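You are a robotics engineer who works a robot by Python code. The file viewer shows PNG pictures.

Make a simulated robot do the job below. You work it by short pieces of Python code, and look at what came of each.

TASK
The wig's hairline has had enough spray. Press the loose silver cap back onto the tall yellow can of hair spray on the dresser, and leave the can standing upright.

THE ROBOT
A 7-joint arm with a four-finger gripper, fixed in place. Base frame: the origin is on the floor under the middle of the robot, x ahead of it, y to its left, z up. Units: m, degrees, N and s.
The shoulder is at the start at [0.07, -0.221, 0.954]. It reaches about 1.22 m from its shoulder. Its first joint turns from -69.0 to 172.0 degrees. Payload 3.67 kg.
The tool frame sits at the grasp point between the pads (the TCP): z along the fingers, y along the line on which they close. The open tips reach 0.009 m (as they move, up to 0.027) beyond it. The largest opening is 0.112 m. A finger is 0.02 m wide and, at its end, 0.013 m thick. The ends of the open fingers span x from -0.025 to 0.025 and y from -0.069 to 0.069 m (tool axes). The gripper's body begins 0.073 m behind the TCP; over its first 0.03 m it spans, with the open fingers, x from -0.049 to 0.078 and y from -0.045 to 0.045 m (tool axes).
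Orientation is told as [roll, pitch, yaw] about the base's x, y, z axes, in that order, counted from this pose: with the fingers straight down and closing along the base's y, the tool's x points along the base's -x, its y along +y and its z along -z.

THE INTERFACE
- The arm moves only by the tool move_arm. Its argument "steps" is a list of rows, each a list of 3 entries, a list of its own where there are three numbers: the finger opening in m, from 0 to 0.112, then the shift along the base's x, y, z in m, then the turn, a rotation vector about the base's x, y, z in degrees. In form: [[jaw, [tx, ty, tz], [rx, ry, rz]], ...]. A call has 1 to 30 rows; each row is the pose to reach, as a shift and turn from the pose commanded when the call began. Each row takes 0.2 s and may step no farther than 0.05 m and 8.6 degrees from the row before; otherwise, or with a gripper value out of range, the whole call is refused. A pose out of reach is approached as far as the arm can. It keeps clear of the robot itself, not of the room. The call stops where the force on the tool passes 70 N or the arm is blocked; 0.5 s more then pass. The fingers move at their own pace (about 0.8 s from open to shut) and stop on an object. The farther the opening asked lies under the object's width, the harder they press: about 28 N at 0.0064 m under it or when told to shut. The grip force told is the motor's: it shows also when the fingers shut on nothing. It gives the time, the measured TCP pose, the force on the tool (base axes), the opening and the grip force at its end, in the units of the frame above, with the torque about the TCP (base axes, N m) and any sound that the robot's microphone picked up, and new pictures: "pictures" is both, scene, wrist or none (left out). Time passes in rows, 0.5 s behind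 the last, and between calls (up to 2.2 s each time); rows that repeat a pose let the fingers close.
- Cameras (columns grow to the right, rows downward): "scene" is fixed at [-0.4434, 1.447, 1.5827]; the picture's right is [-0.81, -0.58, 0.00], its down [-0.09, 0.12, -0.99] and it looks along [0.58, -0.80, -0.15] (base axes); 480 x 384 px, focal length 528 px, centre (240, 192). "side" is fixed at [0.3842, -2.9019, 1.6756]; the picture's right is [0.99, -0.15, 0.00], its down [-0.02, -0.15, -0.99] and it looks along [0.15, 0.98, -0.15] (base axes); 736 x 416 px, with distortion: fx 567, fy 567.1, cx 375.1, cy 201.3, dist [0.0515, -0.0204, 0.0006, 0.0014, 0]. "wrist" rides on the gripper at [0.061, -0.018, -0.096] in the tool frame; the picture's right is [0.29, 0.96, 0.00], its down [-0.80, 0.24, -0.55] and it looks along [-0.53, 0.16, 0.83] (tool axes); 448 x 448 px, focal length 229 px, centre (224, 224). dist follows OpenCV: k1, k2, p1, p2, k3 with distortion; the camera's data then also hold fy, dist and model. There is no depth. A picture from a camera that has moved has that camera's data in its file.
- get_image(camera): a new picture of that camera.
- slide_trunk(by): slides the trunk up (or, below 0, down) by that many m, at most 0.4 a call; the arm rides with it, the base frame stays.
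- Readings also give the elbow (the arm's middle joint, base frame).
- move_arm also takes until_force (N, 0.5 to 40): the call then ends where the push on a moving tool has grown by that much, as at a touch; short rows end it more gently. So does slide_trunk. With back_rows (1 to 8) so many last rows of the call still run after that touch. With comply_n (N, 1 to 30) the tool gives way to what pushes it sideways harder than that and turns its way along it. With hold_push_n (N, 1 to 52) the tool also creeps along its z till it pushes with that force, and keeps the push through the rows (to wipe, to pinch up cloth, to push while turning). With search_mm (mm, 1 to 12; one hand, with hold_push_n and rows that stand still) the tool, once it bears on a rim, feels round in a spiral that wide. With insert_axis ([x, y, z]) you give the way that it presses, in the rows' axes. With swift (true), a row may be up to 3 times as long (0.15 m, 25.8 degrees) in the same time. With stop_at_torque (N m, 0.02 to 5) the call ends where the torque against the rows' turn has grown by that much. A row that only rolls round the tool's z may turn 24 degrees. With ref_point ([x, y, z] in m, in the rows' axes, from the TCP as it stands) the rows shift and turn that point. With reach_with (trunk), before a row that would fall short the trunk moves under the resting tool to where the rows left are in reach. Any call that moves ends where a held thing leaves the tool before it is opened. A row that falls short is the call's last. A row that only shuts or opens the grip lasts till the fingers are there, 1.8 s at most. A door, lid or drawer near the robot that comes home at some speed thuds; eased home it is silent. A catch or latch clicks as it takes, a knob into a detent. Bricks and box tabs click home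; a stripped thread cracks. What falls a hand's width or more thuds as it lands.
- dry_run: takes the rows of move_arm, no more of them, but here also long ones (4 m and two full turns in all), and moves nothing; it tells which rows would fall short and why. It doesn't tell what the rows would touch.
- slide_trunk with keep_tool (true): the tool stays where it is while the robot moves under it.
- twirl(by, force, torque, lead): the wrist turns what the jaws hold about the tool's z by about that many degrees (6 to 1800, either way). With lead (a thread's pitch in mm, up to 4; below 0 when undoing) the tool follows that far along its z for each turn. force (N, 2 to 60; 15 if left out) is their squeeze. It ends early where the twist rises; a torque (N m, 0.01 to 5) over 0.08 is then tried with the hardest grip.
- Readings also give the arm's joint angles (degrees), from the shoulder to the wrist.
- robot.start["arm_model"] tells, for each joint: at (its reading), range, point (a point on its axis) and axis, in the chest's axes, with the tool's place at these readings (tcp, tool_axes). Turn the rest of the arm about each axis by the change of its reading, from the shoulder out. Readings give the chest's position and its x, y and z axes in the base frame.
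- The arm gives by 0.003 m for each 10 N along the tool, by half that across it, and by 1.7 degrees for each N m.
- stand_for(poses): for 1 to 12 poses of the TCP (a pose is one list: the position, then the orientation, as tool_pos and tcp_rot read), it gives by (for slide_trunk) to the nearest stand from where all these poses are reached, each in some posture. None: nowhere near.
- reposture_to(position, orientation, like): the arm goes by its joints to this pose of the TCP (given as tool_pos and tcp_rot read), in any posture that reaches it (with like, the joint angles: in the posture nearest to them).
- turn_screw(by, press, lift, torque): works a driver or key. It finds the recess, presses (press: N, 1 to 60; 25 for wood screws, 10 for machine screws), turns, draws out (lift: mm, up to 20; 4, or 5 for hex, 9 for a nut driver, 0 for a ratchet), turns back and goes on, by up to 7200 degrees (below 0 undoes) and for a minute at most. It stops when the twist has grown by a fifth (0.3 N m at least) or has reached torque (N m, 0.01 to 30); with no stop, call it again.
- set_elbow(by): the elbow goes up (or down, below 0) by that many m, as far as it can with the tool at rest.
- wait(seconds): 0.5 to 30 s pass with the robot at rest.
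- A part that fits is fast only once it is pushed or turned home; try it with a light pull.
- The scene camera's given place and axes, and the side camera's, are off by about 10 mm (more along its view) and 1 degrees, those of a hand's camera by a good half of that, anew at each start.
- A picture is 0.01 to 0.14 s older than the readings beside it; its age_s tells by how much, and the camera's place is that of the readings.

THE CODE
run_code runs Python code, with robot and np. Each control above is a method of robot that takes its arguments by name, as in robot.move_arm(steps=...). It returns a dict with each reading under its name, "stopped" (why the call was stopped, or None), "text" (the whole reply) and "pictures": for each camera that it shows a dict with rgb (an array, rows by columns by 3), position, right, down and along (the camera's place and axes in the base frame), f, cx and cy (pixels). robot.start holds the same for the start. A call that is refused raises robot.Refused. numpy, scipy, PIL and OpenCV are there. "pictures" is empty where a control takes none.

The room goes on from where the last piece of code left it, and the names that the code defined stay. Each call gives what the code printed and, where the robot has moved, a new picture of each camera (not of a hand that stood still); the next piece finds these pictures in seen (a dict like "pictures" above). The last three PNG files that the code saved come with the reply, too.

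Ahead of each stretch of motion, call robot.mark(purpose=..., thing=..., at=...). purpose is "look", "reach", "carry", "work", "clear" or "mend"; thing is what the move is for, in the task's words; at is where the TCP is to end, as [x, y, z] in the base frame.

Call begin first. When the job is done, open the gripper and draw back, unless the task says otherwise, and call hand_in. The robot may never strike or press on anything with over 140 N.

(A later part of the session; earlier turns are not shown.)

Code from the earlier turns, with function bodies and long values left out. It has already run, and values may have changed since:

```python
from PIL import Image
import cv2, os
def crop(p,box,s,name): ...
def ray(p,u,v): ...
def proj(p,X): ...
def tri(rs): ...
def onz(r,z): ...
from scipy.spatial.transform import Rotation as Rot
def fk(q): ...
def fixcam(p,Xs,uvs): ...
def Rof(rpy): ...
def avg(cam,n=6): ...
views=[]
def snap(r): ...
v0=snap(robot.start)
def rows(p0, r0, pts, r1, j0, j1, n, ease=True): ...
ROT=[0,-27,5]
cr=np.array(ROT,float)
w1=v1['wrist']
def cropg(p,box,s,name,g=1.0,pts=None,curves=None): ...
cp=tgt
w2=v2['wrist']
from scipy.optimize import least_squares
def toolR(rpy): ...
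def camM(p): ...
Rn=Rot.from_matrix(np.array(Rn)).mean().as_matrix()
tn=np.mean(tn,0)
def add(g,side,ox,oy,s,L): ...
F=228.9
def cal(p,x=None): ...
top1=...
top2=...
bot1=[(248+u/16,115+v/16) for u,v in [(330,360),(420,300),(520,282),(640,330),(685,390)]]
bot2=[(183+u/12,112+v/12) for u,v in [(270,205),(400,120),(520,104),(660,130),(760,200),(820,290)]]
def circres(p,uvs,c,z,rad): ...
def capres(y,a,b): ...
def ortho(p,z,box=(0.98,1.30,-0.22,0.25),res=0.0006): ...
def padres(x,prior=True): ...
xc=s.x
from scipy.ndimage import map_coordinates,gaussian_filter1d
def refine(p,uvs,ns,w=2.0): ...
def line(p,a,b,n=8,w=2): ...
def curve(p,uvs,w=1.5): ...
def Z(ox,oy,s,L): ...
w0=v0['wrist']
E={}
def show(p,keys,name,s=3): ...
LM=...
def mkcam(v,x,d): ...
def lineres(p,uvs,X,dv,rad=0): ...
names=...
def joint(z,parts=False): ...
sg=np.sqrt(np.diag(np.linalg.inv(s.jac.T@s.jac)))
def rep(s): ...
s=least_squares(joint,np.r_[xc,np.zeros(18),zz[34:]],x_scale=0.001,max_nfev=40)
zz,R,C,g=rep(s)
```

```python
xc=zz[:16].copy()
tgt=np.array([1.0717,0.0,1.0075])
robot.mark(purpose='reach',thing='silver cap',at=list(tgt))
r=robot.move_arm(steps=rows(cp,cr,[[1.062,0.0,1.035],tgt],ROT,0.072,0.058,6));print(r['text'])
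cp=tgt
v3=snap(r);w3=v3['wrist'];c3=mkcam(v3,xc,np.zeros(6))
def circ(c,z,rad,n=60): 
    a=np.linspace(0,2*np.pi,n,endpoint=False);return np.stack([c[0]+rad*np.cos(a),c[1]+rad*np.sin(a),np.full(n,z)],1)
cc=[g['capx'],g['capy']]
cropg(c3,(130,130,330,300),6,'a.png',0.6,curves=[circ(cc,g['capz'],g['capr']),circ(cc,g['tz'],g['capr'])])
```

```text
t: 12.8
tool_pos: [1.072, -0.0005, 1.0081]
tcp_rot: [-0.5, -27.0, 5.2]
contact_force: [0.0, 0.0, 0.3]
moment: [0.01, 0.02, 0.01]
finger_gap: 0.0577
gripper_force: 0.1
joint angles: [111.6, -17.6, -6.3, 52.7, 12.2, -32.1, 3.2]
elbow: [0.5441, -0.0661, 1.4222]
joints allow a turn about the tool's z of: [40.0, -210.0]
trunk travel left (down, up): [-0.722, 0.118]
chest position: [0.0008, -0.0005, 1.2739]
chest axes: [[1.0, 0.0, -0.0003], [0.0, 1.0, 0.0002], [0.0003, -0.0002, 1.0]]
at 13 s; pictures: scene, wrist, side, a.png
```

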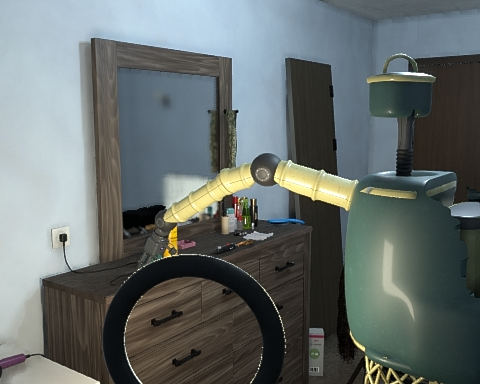

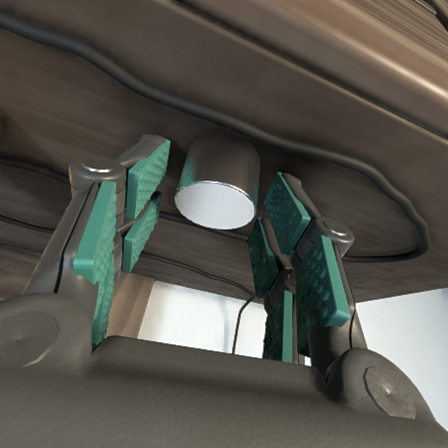

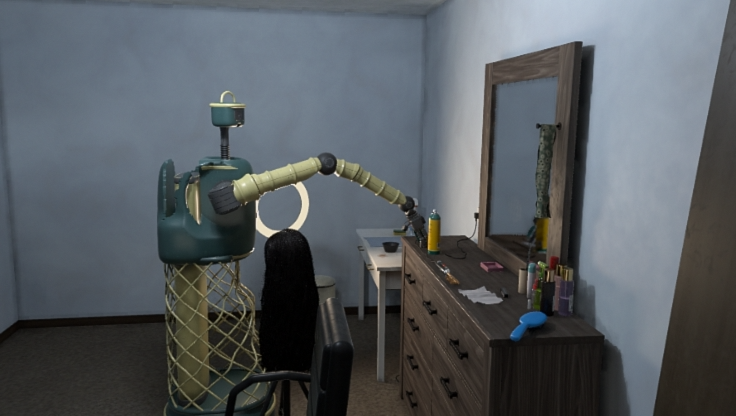

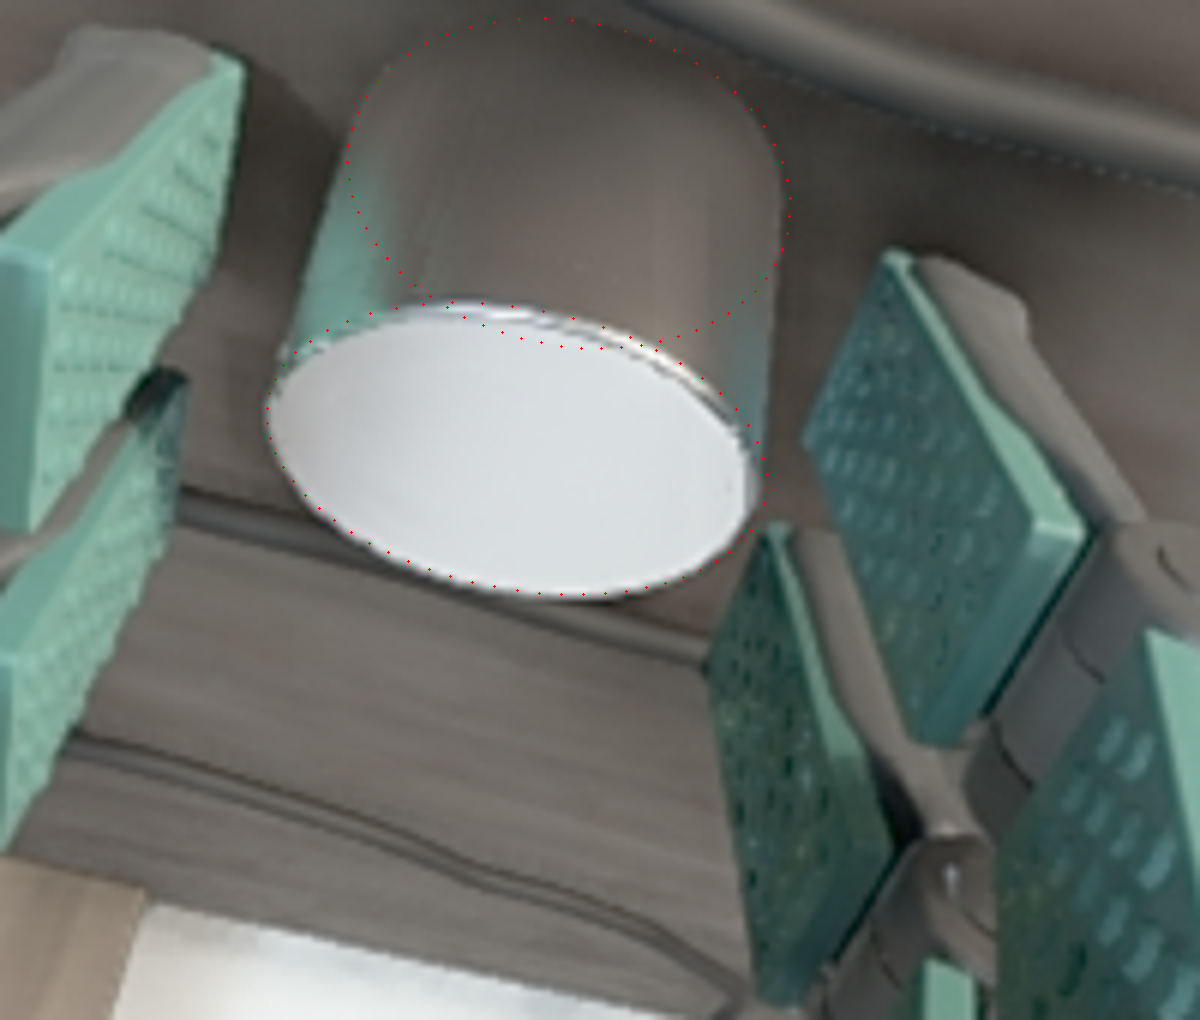

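```python
robot.mark(purpose='reach',thing='silver cap',at=list(cp))
J=0.031
r=robot.move_arm(steps=[[J,[0,0,0],[0,0,0]]]);print(r['text'])
v4=snap(r);c4=mkcam(v4,xc,np.zeros(6))
cropg(c4,(130,130,330,300),6,'a.png',0.6,curves=[circ(cc,g['capz'],g['capr']),circ(cc,g['tz'],g['capr'])])
# can-top heights from view 1
cn=[g['canx'],g['cany']]
ring1=Z(112,195,14,[(200,585),(225,635),(280,672),(540,742),(600,738),(650,712),(665,680)])
noz1=Z(112,195,14,[(245,825),(280,865),(350,893),(420,900),(470,888)])
for nm,pts,r0,z0 in(('ring',ring1,0.017,1.175),('noz',noz1,0.009,1.195)):
    s=least_squares(lambda y:circres(C[1],pts,cn,y[0],y[1]),[z0,r0],x_scale=0.001);print(nm,s.x,np.round(s.fun,1))
cropg(C[1],(112,195,184,267),14,'b.png',0.8,curves=[circ(cn,1.178,0.0175),circ(cn,1.198,0.009,30)],pts=[cn+[z] for z in(1.17,1.18,1.19,1.20)])
```

```text
t: 13.6
tool_pos: [1.0722, -0.0006, 1.0078]
tcp_rot: [-0.5, -27.0, 5.2]
contact_force: [0.0, 0.7, -0.5]
mean force: [-0.03, -0.06, 0.05]
moment: [0.01, -0.05, -0.01]
finger_gap: 0.0416
gripper_force: 27.5
joint angles: [111.5, -17.6, -6.3, 52.7, 12.2, -32.1, 3.1]
elbow: [0.5481, -0.0671, 1.4204]
joints allow a turn about the tool's z of: [40.0, -210.0]
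trunk travel left (down, up): [-0.722, 0.118]
chest position: [0.0008, -0.0003, 1.2739]
chest axes: [[1.0, 0.0, -0.0002], [0.0, 1.0, 0.0001], [0.0002, -0.0001, 1.0]]
ring [1.17983464 0.01784494] [-0.1  0.5  0.5 -0.3 -0.4 -0.6  0.4]
noz [1.19777413 0.00832483] [ 0.2  0.   0.3 -0.5 -0.1]
at 14 s; pictures: scene, wrist, side, a.png, b.png
```

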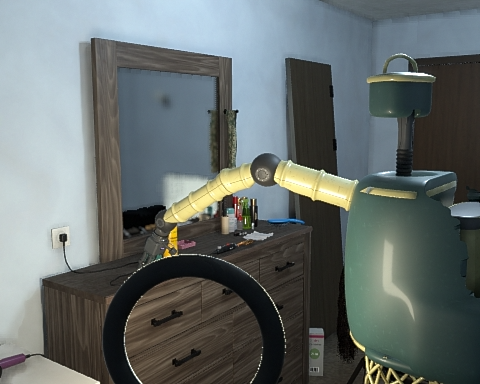

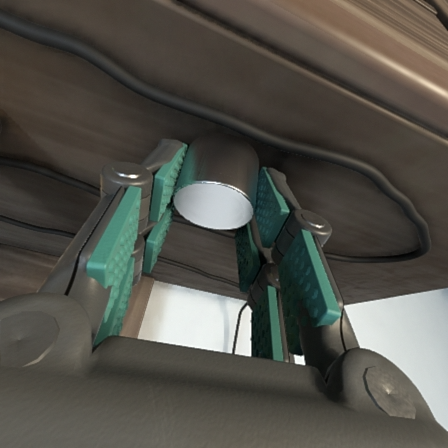

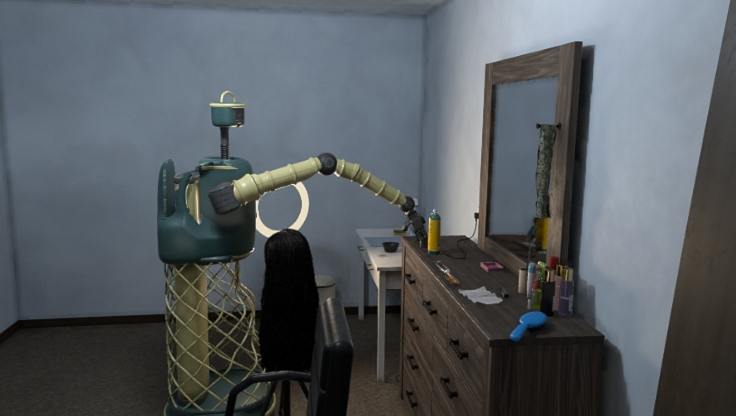

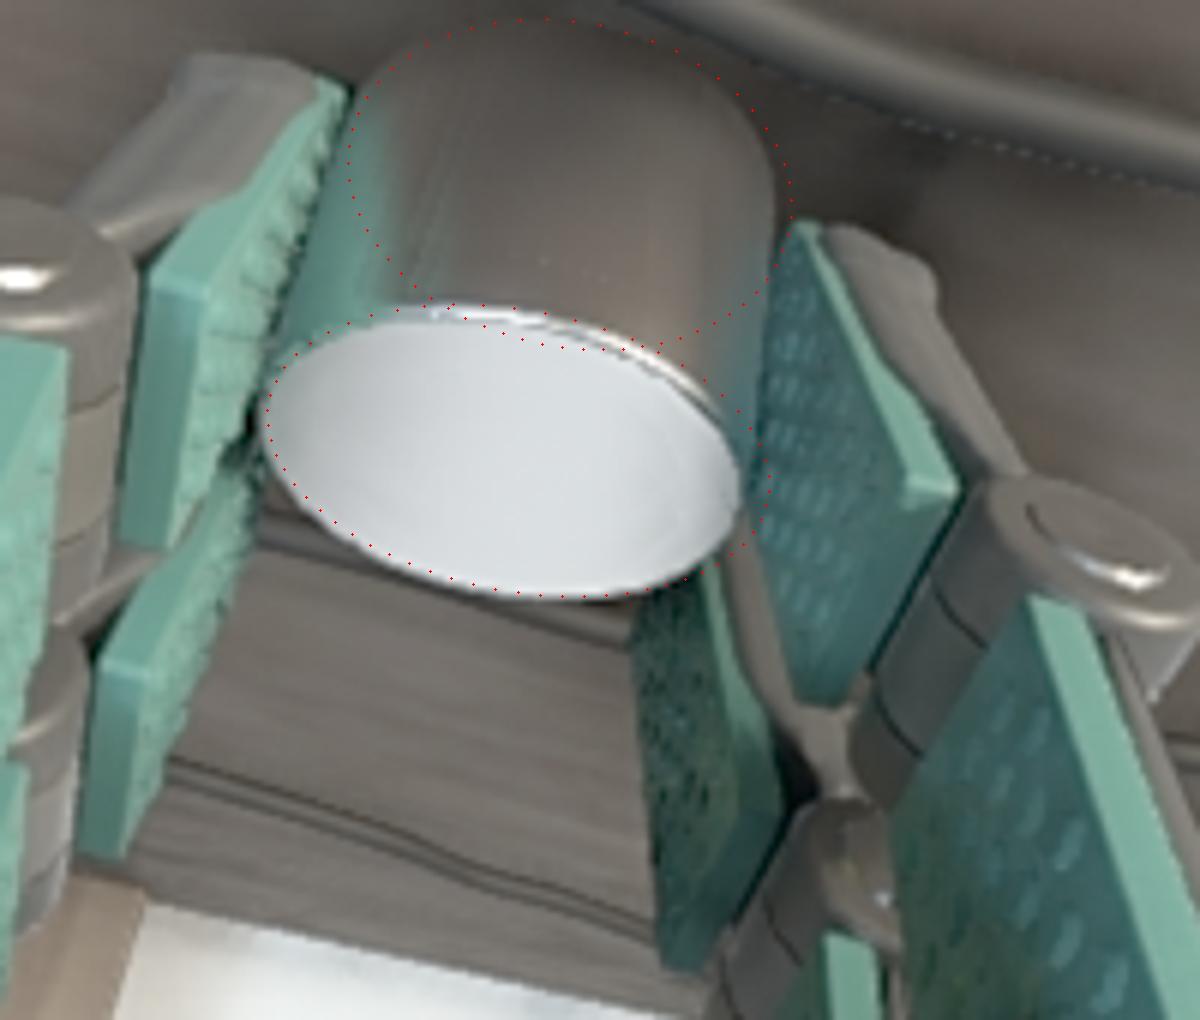

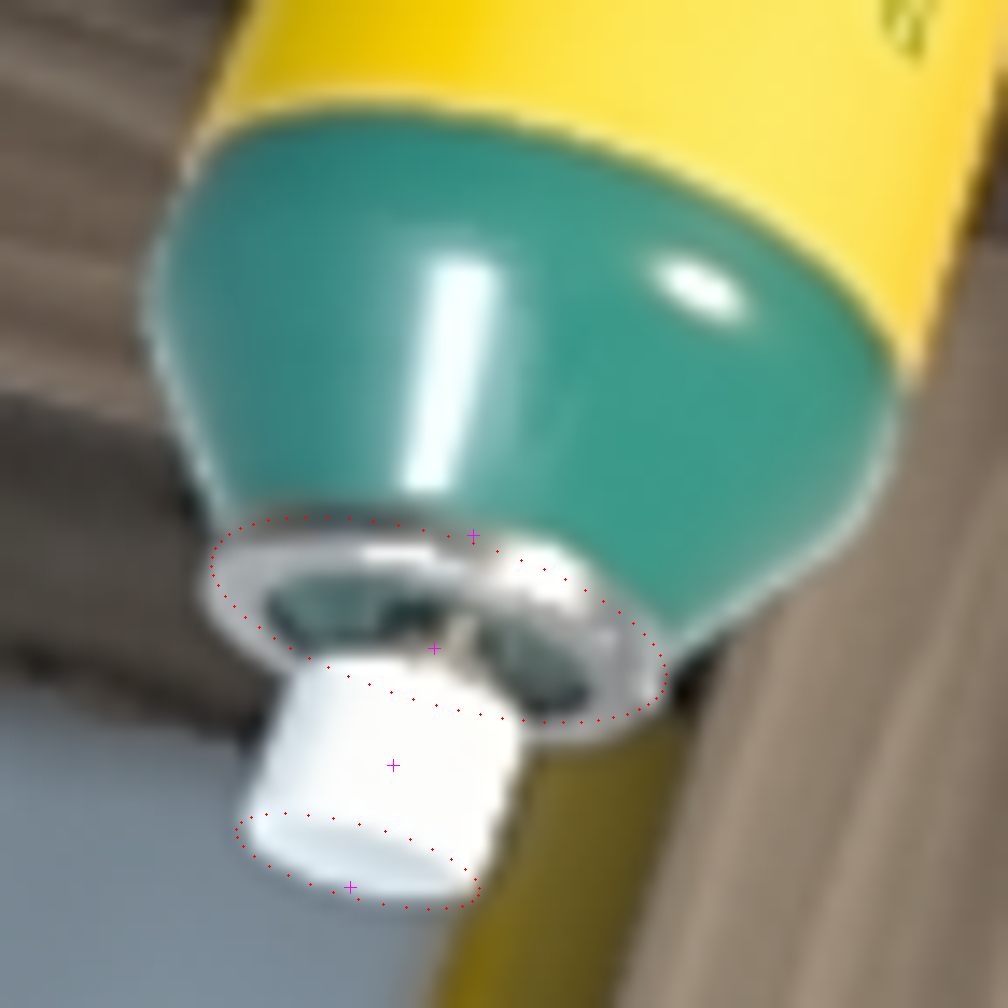

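```python
tgt=np.array([1.0907,-0.150,1.250])
st=rows(cp,cr,[[1.072,0.0,1.22],[1.078,0.0,1.28],tgt],ROT,J,J,16)
pp=np.array([s_[1] for s_ in st])+cp;print(np.round(pp,3));print(max(np.linalg.norm(np.diff(pp,axis=0),axis=1)))
d=robot.dry_run(steps=st);print(d['text'])
if 'every row' in d['text']:
    robot.mark(purpose='carry',thing='silver cap',at=list(tgt))
    r=robot.move_arm(steps=st);print(r['text']);cp=tgt
    v5=snap(r);c5=mkcam(v5,xc,np.zeros(6))
    cropg(c5,(140,40,320,240),6,'a.png',0.7,curves=[circ(cn,1.179,0.0175),circ(cn,g['yz'],g['canr'])])
    cropg(v5['side'],(400,170,470,260),12,'b.png',0.7)
    cropg(v5['scene'],(135,170,205,260),12,'c.png',0.7)
```

```text
[[ 1.072e+00 -0.000e+00  1.026e+00]
 [ 1.072e+00 -0.000e+00  1.051e+00]
 [ 1.072e+00 -0.000e+00  1.080e+00]
 [ 1.072e+00 -1.000e-03  1.112e+00]
 [ 1.073e+00 -3.000e-03  1.143e+00]
 [ 1.074e+00 -6.000e-03  1.173e+00]
 [ 1.075e+00 -1.100e-02  1.198e+00]
 [ 1.077e+00 -1.900e-02  1.220e+00]
 [ 1.078e+00 -3.000e-02  1.236e+00]
 [ 1.080e+00 -4.400e-02  1.247e+00]
 [ 1.082e+00 -6.100e-02  1.254e+00]
 [ 1.084e+00 -8.000e-02  1.257e+00]
 [ 1.086e+00 -1.000e-01  1.257e+00]
 [ 1.088e+00 -1.200e-01  1.255e+00]
 [ 1.090e+00 -1.370e-01  1.252e+00]
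 [ 1.091e+00 -1.500e-01  1.250e+00]]
0.031625187730651275
every row is in reach
t: 17.4
tool_pos: [1.0917, -0.1514, 1.2515]
tcp_rot: [-0.5, -27.0, 5.2]
contact_force: [0.2, -0.2, 0.1]
moment: [0.02, -0.01, 0.0]
finger_gap: 0.0416
gripper_force: 27.8
joint angles: [124.5, -6.8, -5.8, 49.6, 11.6, -48.3, -6.4]
elbow: [0.5175, -0.1642, 1.5369]
joints allow a turn about the tool's z of: [190.0, -190.0]
trunk travel left (down, up): [-0.722, 0.118]
chest position: [0.0007, -0.0003, 1.2738]
chest axes: [[1.0, 0.0, -0.0002], [0.0, 1.0, -0.0002], [0.0002, 0.0002, 1.0]]
at 17 s; pictures: scene, wrist, side, a.png, b.png, c.png
```

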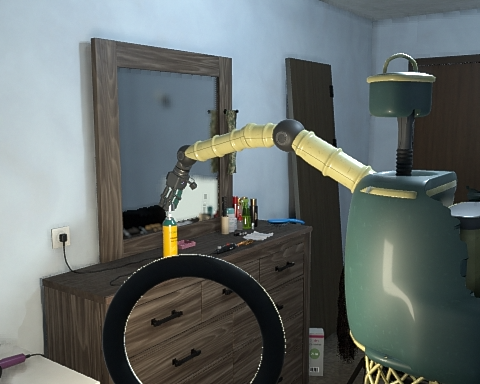

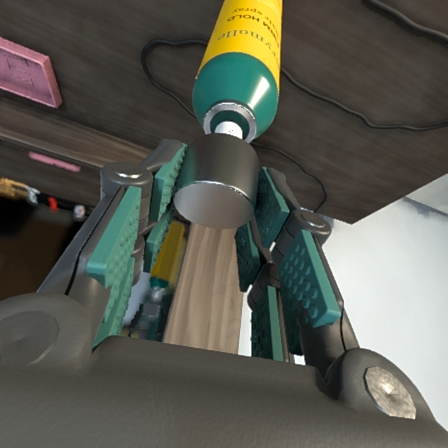

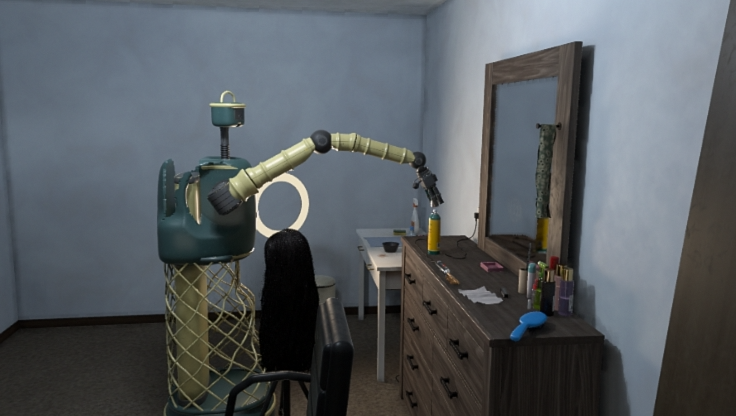

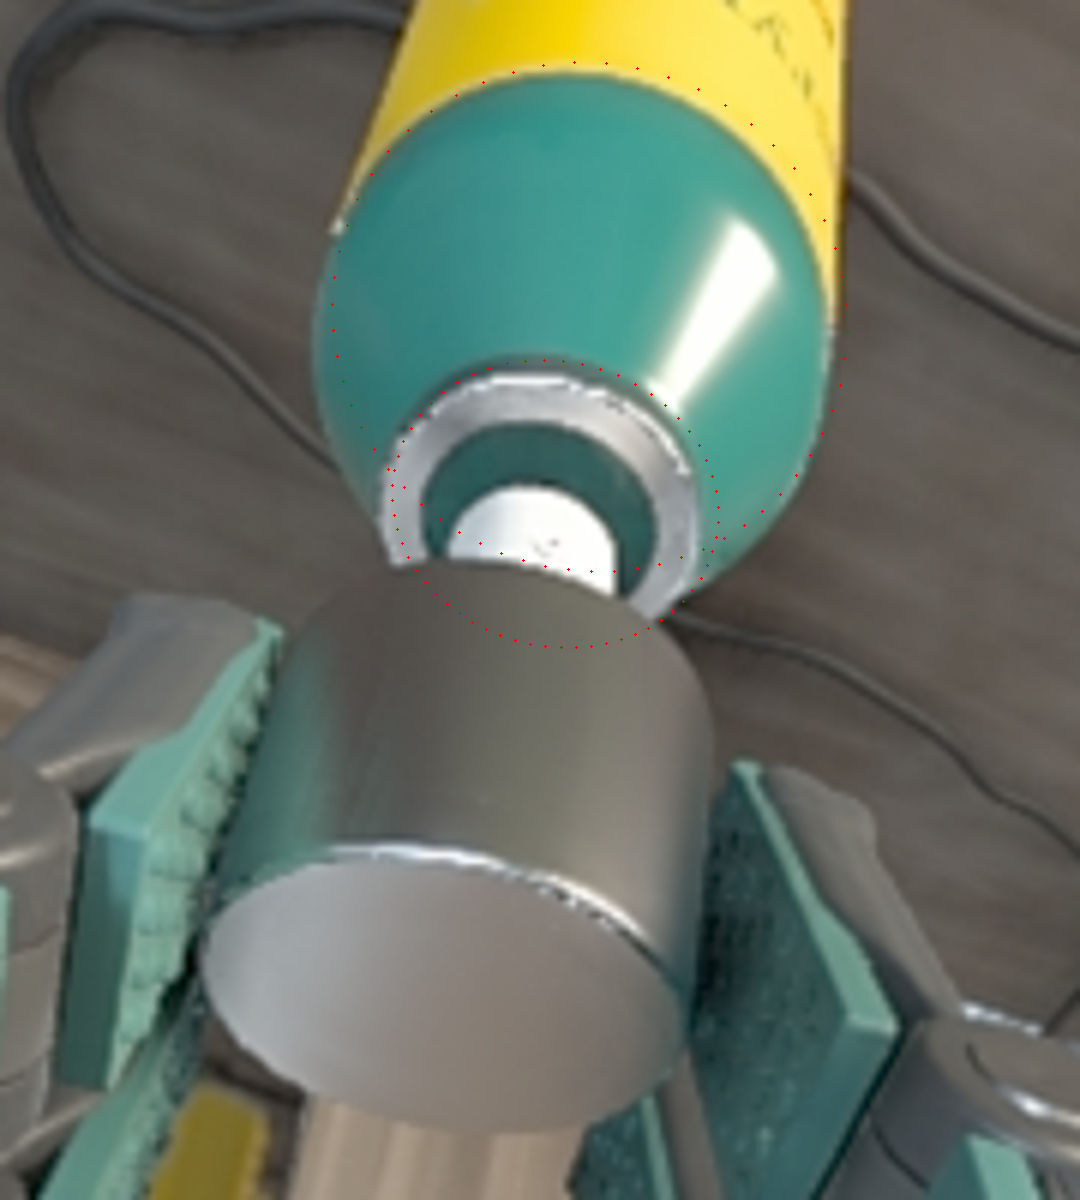

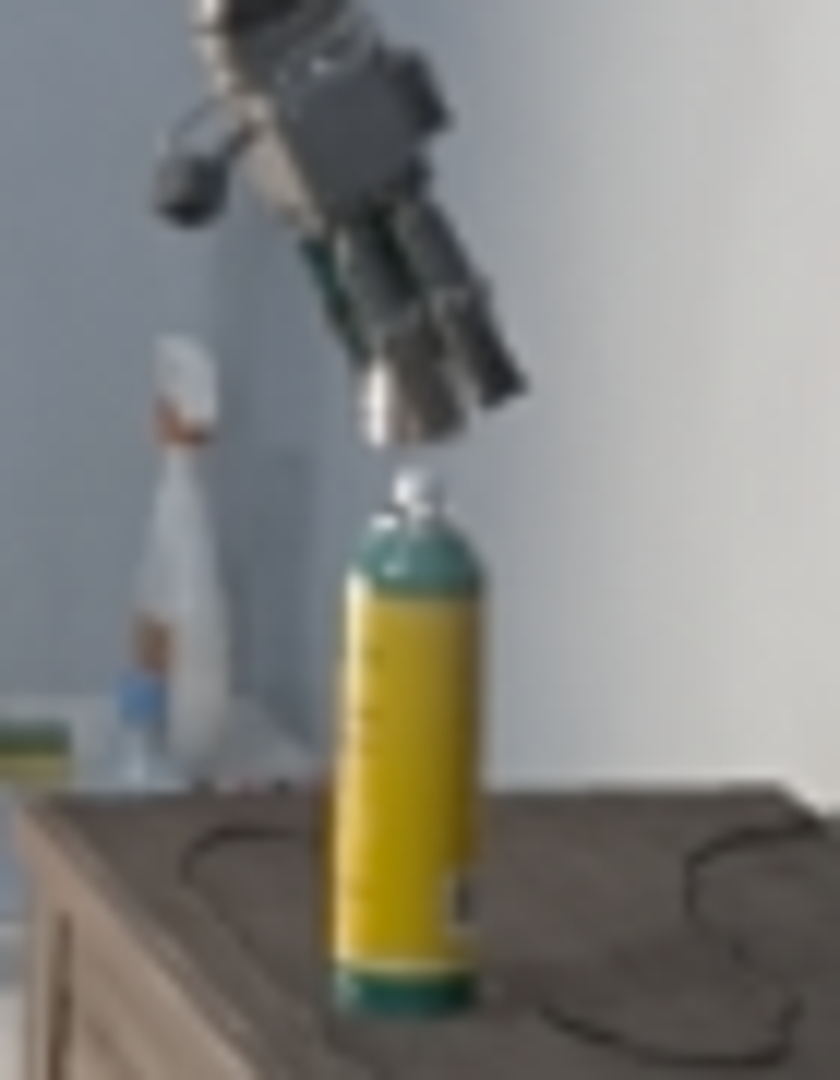

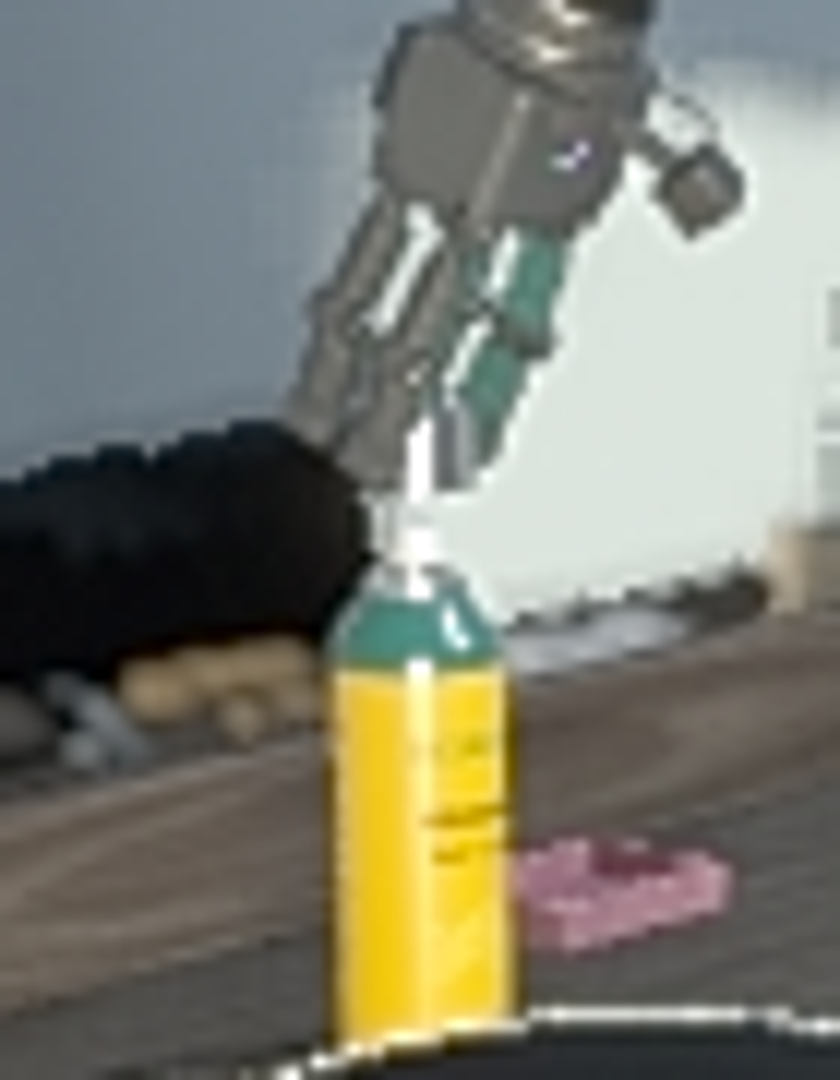

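```python
w5=v5['wrist']
ZZ=lambda L:Z(140,40,6,L)
E['ytop5']=curve(w5,ZZ([(365,180),(400,135),(450,98),(510,76),(570,70),(630,77),(690,101),(745,142),(790,200),(820,270)]))
E['canL5']=line(w5,(223,4),(198.5,70),w=3);E['canR5']=line(w5,(282,4),(279.3,86),w=3)
E['rin5']=curve(w5,ZZ([(428,545),(421,505),(435,462),(470,433),(525,420),(580,431),(625,462),(652,510),(653,555),(635,588)]))
E['cbot5']=curve(w5,ZZ([(300,630),(345,588),(405,565),(470,559),(530,567),(590,588),(650,623),(690,670),(712,720)]))
E['ctop5']=curve(w5,ZZ([(201,960),(220,1018),(262,1065),(330,1102),(400,1124),(480,1134),(560,1128),(620,1105),(665,1070)]))
E['cR5']=line(w5,*ZZ([(713,760),(694,980)]),n=6,w=1.5)
E['cL5']=line(w5,*ZZ([(283,660),(222,870)]),n=6,w=1.5)
Z3=lambda L:Z(130,130,6,L)
E['ctop3']=curve(w3,Z3([(266,420),(285,478),(330,523),(400,566),(480,591),(560,600),(640,591),(705,565),(750,520)]))
E['cR3']=line(w3,*Z3([(785,230),(767,430)]),n=6,w=1.5);E['cL3']=line(w3,*Z3([(340,170),(288,335)]),n=6,w=1.5)
E['mir5']=line(w5,(238,262),(239,348),w=3,n=6)
E['end5']=line(w5,(360,219),(440,179),w=3,n=6)
show(w5,[k for k in E if k[-1]=='5'],'a.png',4)
Image.open('a.png').crop((500,0,1792,1450)).save('a.png')
```

```text
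at 17 s; pictures: a.png
```

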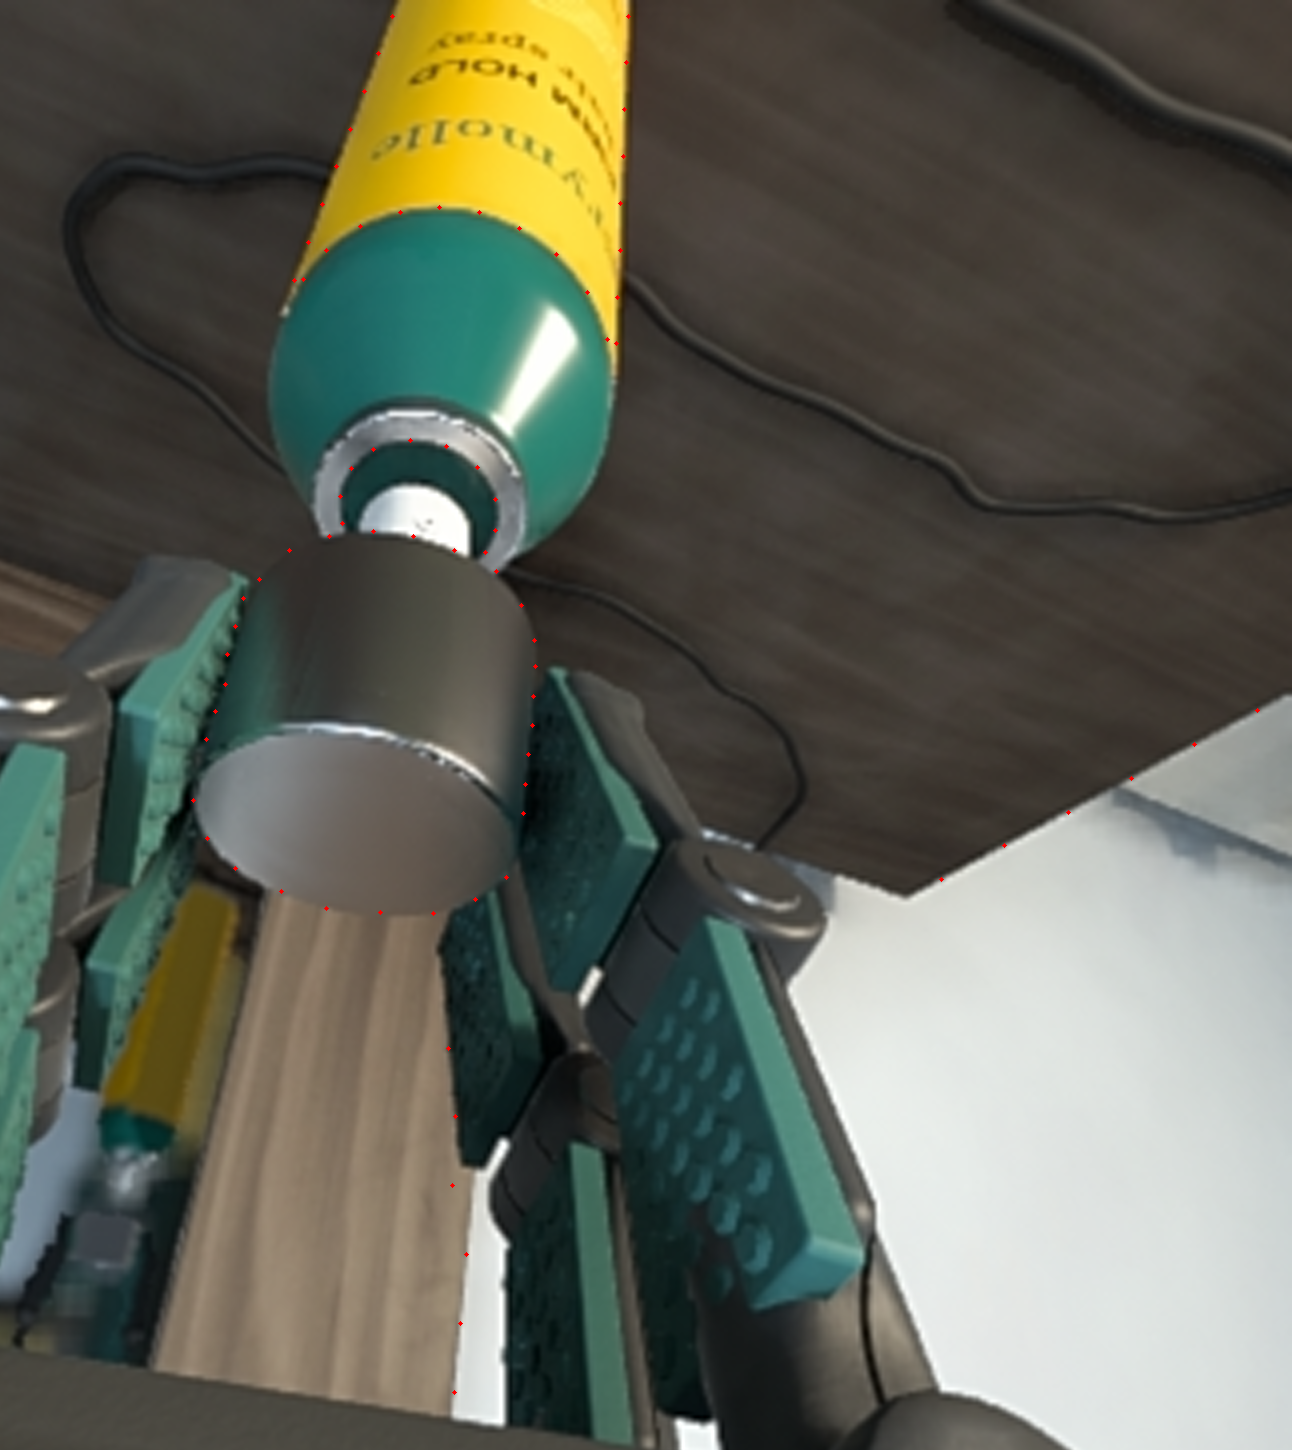

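```python
E['mir5']=line(w5,(243,297),(238.5,350),w=2,n=6)
E['end5']=line(w5,(356,222),(440,177.5),w=2.5,n=6)
E['rin1']=np.array(Z(112,195,14,[(264,603),(300,580),(380,578),(450,592),(520,620),(575,660),(592,690),(560,713),(295,640)]))
E['rout5']=curve(w5,ZZ([(388,555),(381,510),(700,530),(694,572),(672,603)]),1.0)
VI=[0,1,2,3,5]
names2=dict(g);names2.update(rz=1.180,rin=0.0125,hx=1.093,hy=-0.151,hz=1.2118,ha=0,hb=0)
def tiltcirc(p,uvs,c,n,rad):
    out=[]
    for uv in uvs:
        o,d=ray(p,*uv);t=((c-o)@n)/(d@n);out.append((np.linalg.norm(o+t*d-c)-rad)/t*F)
    return out
def joint2(z,parts=False):
    nv=len(VI);x=z[:16];d=z[16:16+6*nv].reshape(nv,6);g=dict(zip(names2,z[16+6*nv:]))
    C={k:mkcam(views[k],x,d[i]) for i,k in enumerate(VI)}
    R={}
    R['pad']=padres(x)
    R['pose']=np.r_[d[:,:3].ravel()/0.0006,d[:,3:].ravel()/0.002]
    cc=[g['capx'],g['capy']];cn=[g['canx'],g['cany']];cr_=g['capr']
    R['top']=np.array(circres(C[1],top1,cc,g['capz']-0.0003,cr_+0.0003)+circres(C[2],top2,cc,g['capz']-0.0003,cr_-0.0001)+circres(C[3],E['ctop3'],cc,g['capz'],cr_-0.0005))/0.5
    R['cs3']=np.concatenate([lineres(C[3],E[k],cc+[1],[0,0,1],cr_) for k in('cR3','cL3')])/0.6
    R['bot']=np.array(circres(C[1],bot1,cc,g['tz'],cr_)+circres(C[2],bot2,cc,g['tz'],cr_))/1.0
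    R['base']=np.concatenate([circres(C[i],E['base%d'%i],cn,g['tz']+0.001,g['baser']) for i in range(3)])/0.6
    R['side']=np.concatenate([lineres(C[int(k[-1])],E[k],cn+[1],[0,0,1],g['canr']) for k in E if k[:3]=='can' and int(k[-1]) in VI])/0.5
    R['ytop']=np.concatenate([circres(C[i],E['ytop%d'%i],cn,g['yz'],g['canr']) for i in(1,5)])/0.5
    R['rin']=np.concatenate([circres(C[i],E['rin%d'%i],cn,g['rz'],g['rin']) for i in(1,5)])/0.5
    R['mir']=np.concatenate([lineres(C[i],E['mir%d'%i],[g['mx'],g['my'],1],[0,0,1]) for i in(1,2,5)])/0.4
    R['back']=np.concatenate([lineres(C[i],E['back%d'%i],[g['bx'],0,g['tz']],[-g['ang'],1,0]) for i in(1,2)])/0.7
    R['end']=np.concatenate([lineres(C[i],E['end%d'%i],[1.2,g['ey'],g['tz']],[1,g['ang'],0]) for i in(1,2,5)])/0.8
    Xs={'corner':[g['mx'],g['my'],g['tz']],'o1':[g['o1x'],g['o1y'],g['o1z']],'o2':[g['o2x'],g['o2y'],g['o1z']]}
    R['lm']=np.concatenate([proj(C[i],np.array(Xs[k]))[0]-LM[k][i] for k in LM for i in LM[k]])/0.5
    h=np.array([g['hx'],g['hy'],g['hz']]);n=np.array([g['ha'],g['hb'],1]);n/=np.linalg.norm(n)
    R['held']=np.r_[tiltcirc(C[5],E['cbot5'],h,n,cr_),tiltcirc(C[5],E['ctop5'],h+n*(g['capz']-g['tz']),n,cr_-0.0005),lineres(C[5],E['cR5'],h,n,cr_),0.4*np.array(lineres(C[5],E['cL5'],h,n,cr_))]/0.5
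    R['tilt']=np.array([g['ha'],g['hb']])/0.03
    if parts: return R,C,g
    return np.concatenate(list(R.values()))
s=least_squares(joint2,np.r_[xc,np.zeros(30),list(names2.values())],x_scale=0.001,max_nfev=25)
z2=s.x;R,C2,g2=joint2(z2,True);cov=np.linalg.inv(s.jac.T@s.jac);sg=np.sqrt(np.diag(cov))
print(s.cost,s.status,np.round(z2[:16]*1000,2));print(np.round(z2[16:46].reshape(5,6)*1000,2))
print({k:(round(float(a),4),round(float(b),4)) for k,a,b in zip(names2,z2[46:],sg[46:])})
print({k:round(float(np.sqrt(np.mean(v**2))),2) for k,v in R.items()})
ix={k:46+i for i,k in enumerate(names2)}
for a,b in(('canx','hx'),('cany','hy'),('rz','hz')):
    i,j=ix[a],ix[b];print(a,(z2[i]-z2[j])*1000,np.sqrt(cov[i,i]+cov[j,j]-2*cov[i,j])*1000)
print('kinematic: cap now',np.array([g2['capx'],g2['capy']-0.001,g2['tz']])+v5['pos']-v4['pos'])
```

```text
87.95258785374693 2 [  1.32   7.76   3.01   6.87 -11.46  10.35   9.    22.52  43.89  24.66
   4.93  -0.26   1.72  -0.27   1.74   4.19]
[[-0.07  0.1  -0.03  0.18  0.42  0.96]
 [-0.16 -0.33  0.29 -0.38  0.33  1.19]
 [ 1.06 -0.18 -0.35 -0.22  1.73 -0.31]
 [-0.71  0.03  0.03 -0.13  0.47  0.01]
 [-0.12  0.38  0.05  1.4   0.42 -1.12]]
{'capx': (1.0742, 0.0016), 'capy': (0.0007, 0.0005), 'capz': (0.9987, 0.0014), 'capr': (0.0213, 0.0001), 'tz': (0.9671, 0.0014), 'canx': (1.0934, 0.0015), 'cany': (-0.1506, 0.0005), 'canr': (0.0301, 0.0001), 'baser': (0.0289, 0.0006), 'yz': (1.1494, 0.0013), 'mx': (1.3724, 0.0026), 'my': (-0.0167, 0.0008), 'bx': (1.3896, 0.003), 'ey': (0.2731, 0.0017), 'ang': (-0.0049, 0.009), 'o1x': (1.4285, 0.0061), 'o1y': (0.1079, 0.0022), 'o1z': (1.067, 0.0017), 'o2x': (1.428, 0.0063), 'o2y': (0.1901, 0.0031), 'rz': (1.18, 0.0013), 'rin': (0.0127, 0.0001), 'hx': (1.0936, 0.0016), 'hy': (-0.1509, 0.0005), 'hz': (1.211, 0.0014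), 'ha': (0.0084, 0.0143), 'hb': (0.0114, 0.0087)}
{'pad': 1.15, 'pose': 0.53, 'top': 0.77, 'cs3': 0.28, 'bot': 0.34, 'base': 0.57, 'side': 0.32, 'ytop': 0.37, 'rin': 0.61, 'mir': 0.21, 'back': 0.28, 'end': 0.44, 'lm': 0.26, 'held': 0.81, 'tilt': 0.33}
canx -0.249324757525482 0.6886050201959754
cany 0.295769132294732 0.22304532682652695
rz -30.975937457933036 0.745831676293633
kinematic: cap now [ 1.09372376 -0.15108035  1.21082995]
at 17 s; pictures: none, as the robot has not moved
```

```python
xc=z2[:16].copy()
goal=v5['pos']+[-0.00025,0.0003,-0.031]   # measured TCP with rim at collar top
print(goal)
robot.mark(purpose='carry',thing='silver cap',at=list(goal+[0,0,0.005]))
tgt=cp+[0,0,-0.025]
r=robot.move_arm(steps=rows(cp,cr,[tgt],ROT,J,J,6),until_force=3);print(r['text']);cp=tgt
v6=snap(r);w6=v6['wrist'];d5=z2[40:46];c6=mkcam(v6,xc,d5);cn=[g2['canx'],g2['cany']]
cropg(c6,(140,60,320,240),6,'a.png',0.7,curves=[circ(cn,g2['yz'],g2['canr'])])
cropg(v6['side'],(400,170,470,260),12,'b.png',0.7)
def canfit(v):
    c=mkcam(v,xc,d5);a=np.radians(np.linspace(115,260,14))
    uv=proj(c,np.stack([cn[0]+g2['canr']*np.cos(a),cn[1]+g2['canr']*np.sin(a),np.full(14,g2['yz'])],1))
    uv=curve(v['wrist'],uv,3)
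    s=least_squares(lambda y:circres(c,uv,y,g2['yz'],g2['canr']),cn,x_scale=0.001,loss='soft_l1',f_scale=0.4)
    h=np.array([g2['hx'],g2['hy'],g2['hz']]);h=v['pos']+toolR(v['rot'])@toolR(v5['rot']).T@(h-v5['pos'])
    print('can',np.round(s.x,4),'res',np.round(s.fun,1),'cap',np.round(h,4),'can-cap mm',np.round((s.x-h[:2])*1000,2))
canfit(v5);canfit(v6)
```

```text
[ 1.09145 -0.1511   1.2205 ]
t: 19.3
tool_pos: [1.0905, -0.1507, 1.2246]
tcp_rot: [-0.5, -27.0, 5.2]
contact_force: [0.5, 0.3, -0.3]
moment: [-0.04, -0.05, 0.0]
finger_gap: 0.0416
gripper_force: 27.9
joint angles: [123.6, -6.8, -5.6, 51.0, 11.5, -46.0, -6.6]
elbow: [0.519, -0.1652, 1.5302]
joints allow a turn about the tool's z of: [190.0, -190.0]
trunk travel left (down, up): [-0.722, 0.118]
chest position: [-0.0002, -0.0001, 1.2738]
chest axes: [[1.0, 0.0, -0.0002], [0.0, 1.0, 0.0003], [0.0002, -0.0003, 1.0]]
can [ 1.0934 -0.1506] res [ 0.1  0.8  2.1 -0.2 -0.2 -0.1 -0.1 -0.  -0.1  0.  -0.1 -0.2  1.4  0.6] cap [ 1.0936 -0.1509  1.211 ] can-cap mm [-0.26  0.32]
can [ 1.0919 -0.1497] res [-0.2  0.2 -0.  -0.2 -0.2 -0.1  0.2  0.2  0.1  0.  -0.2 -0.4  0.8 -1. ] cap [ 1.0924 -0.1502  1.1841] can-cap mm [-0.51  0.49]
at 19 s; pictures: scene, wrist, side, a.png, b.png
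```

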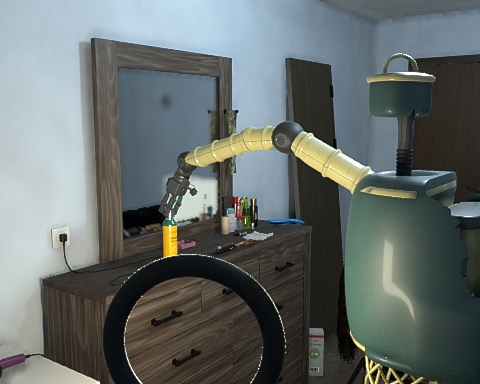

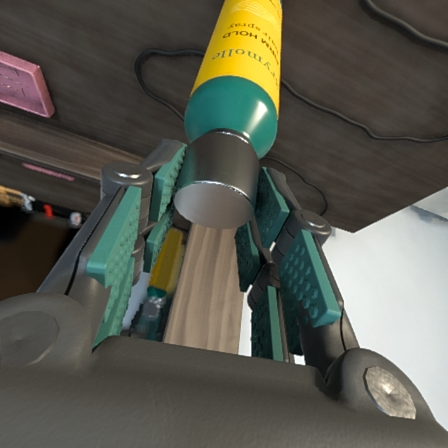

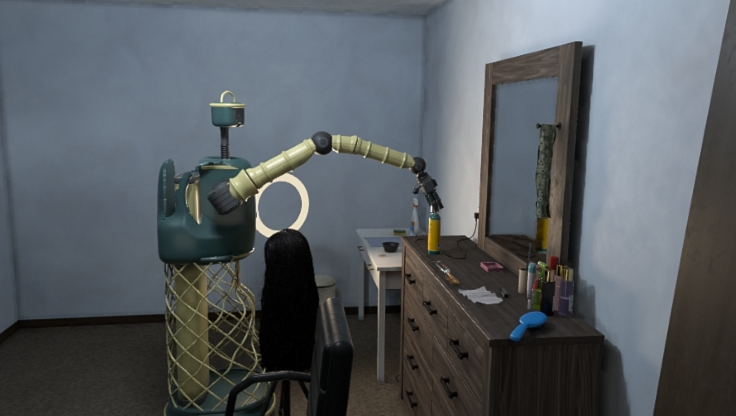

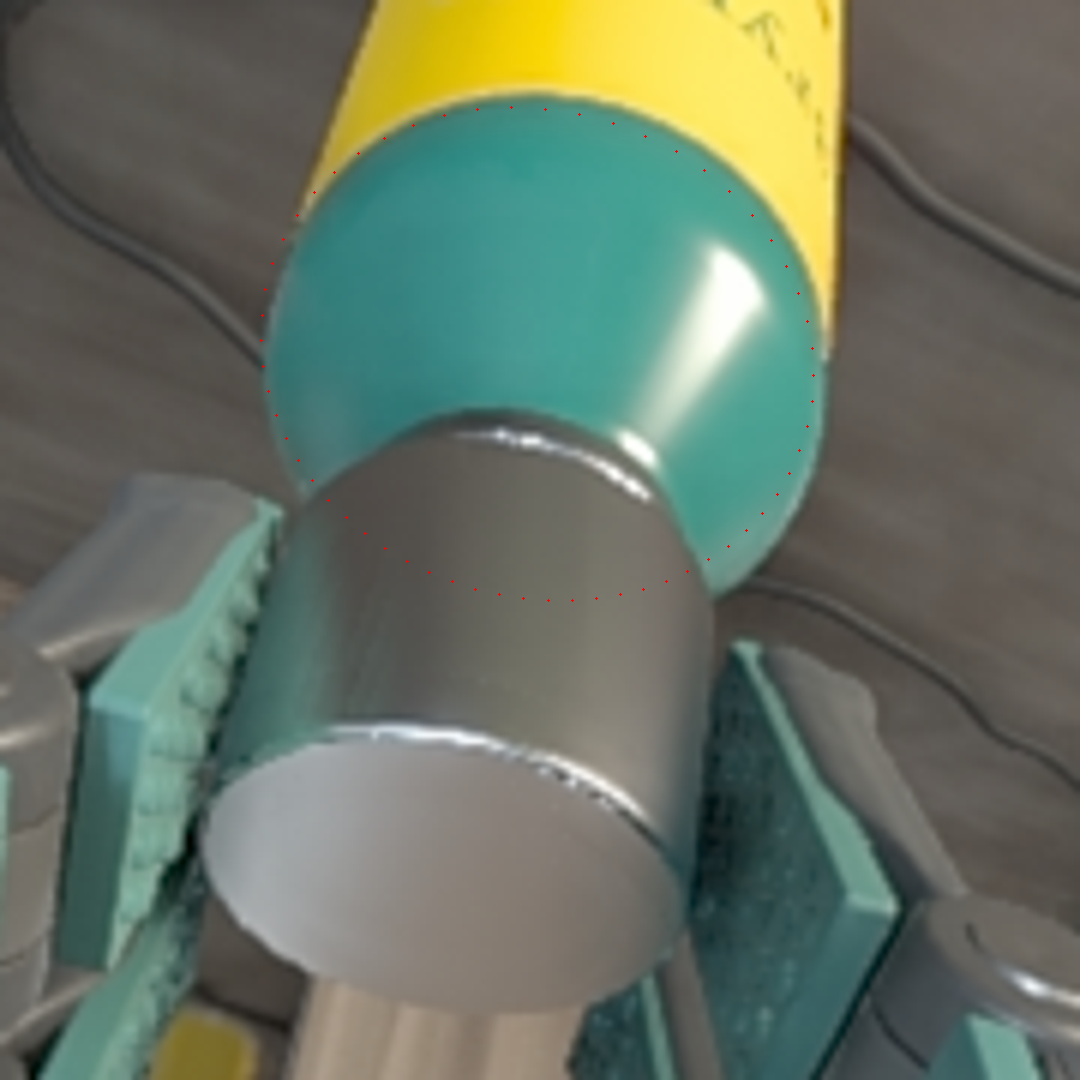

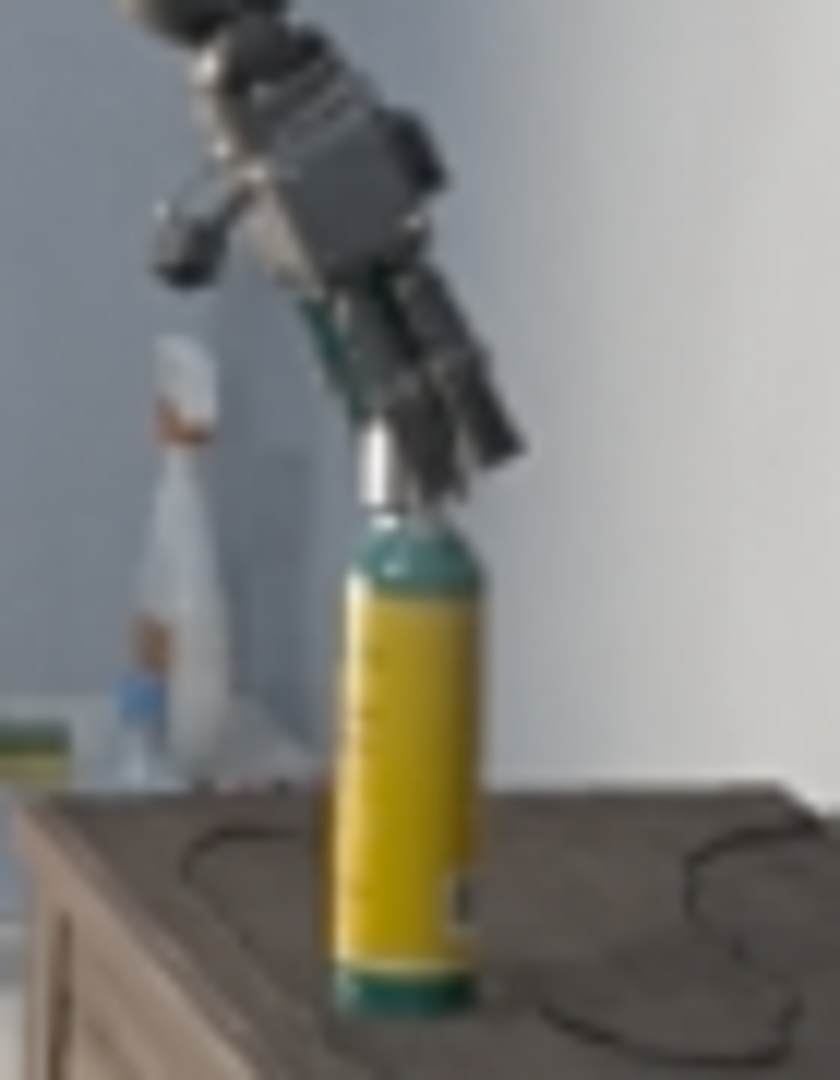

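```python
robot.mark(purpose='work',thing='silver cap',at=[1.091,-0.1505,1.213])
st=[[J,[0,0.0004*min(1,i/3),-0.00125*i],[0,0,0]] for i in range(1,15)]
r=robot.move_arm(steps=st,until_force=8);print(r['text'])
v7=snap(r);c7=mkcam(v7,xc,d5)
cropg(c7,(140,60,320,240),6,'a.png',0.7,curves=[circ(cn,g2['yz'],g2['canr'])])
cropg(v7['side'],(400,170,470,260),12,'b.png',0.7)
canfit(v7)
```

```text
t: 22.6
tool_pos: [1.0913, -0.15, 1.2157]
tcp_rot: [-0.5, -27.0, 5.2]
contact_force: [0.3, 0.1, 2.1]
moment: [0.03, -0.02, -0.01]
finger_gap: 0.0416
gripper_force: 27.7
joint angles: [123.2, -6.8, -5.5, 51.4, 11.5, -45.2, -6.6]
elbow: [0.5235, -0.163, 1.5275]
joints allow a turn about the tool's z of: [190.0, -190.0]
trunk travel left (down, up): [-0.722, 0.118]
chest position: [-0.0004, 0.0001, 1.2738]
chest axes: [[1.0, 0.0, 0.0], [0.0, 1.0, 0.0002], [0.0, -0.0002, 1.0]]
stopped in row 14: the force on the tool changed by as much as was asked; the commanded pose now lies on the row's line, as far along as the tool got
can [ 1.0921 -0.1496] res [ 0.1 -0.6 -0.1 -0.1  0.   0.2  0.1  0.   0.1 -0.  -0.1 -0.2  1.1 -0.7] cap [ 1.0932 -0.1495  1.1752] can-cap mm [-1.09 -0.07]
at 23 s; pictures: scene, wrist, side, a.png, b.png
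```

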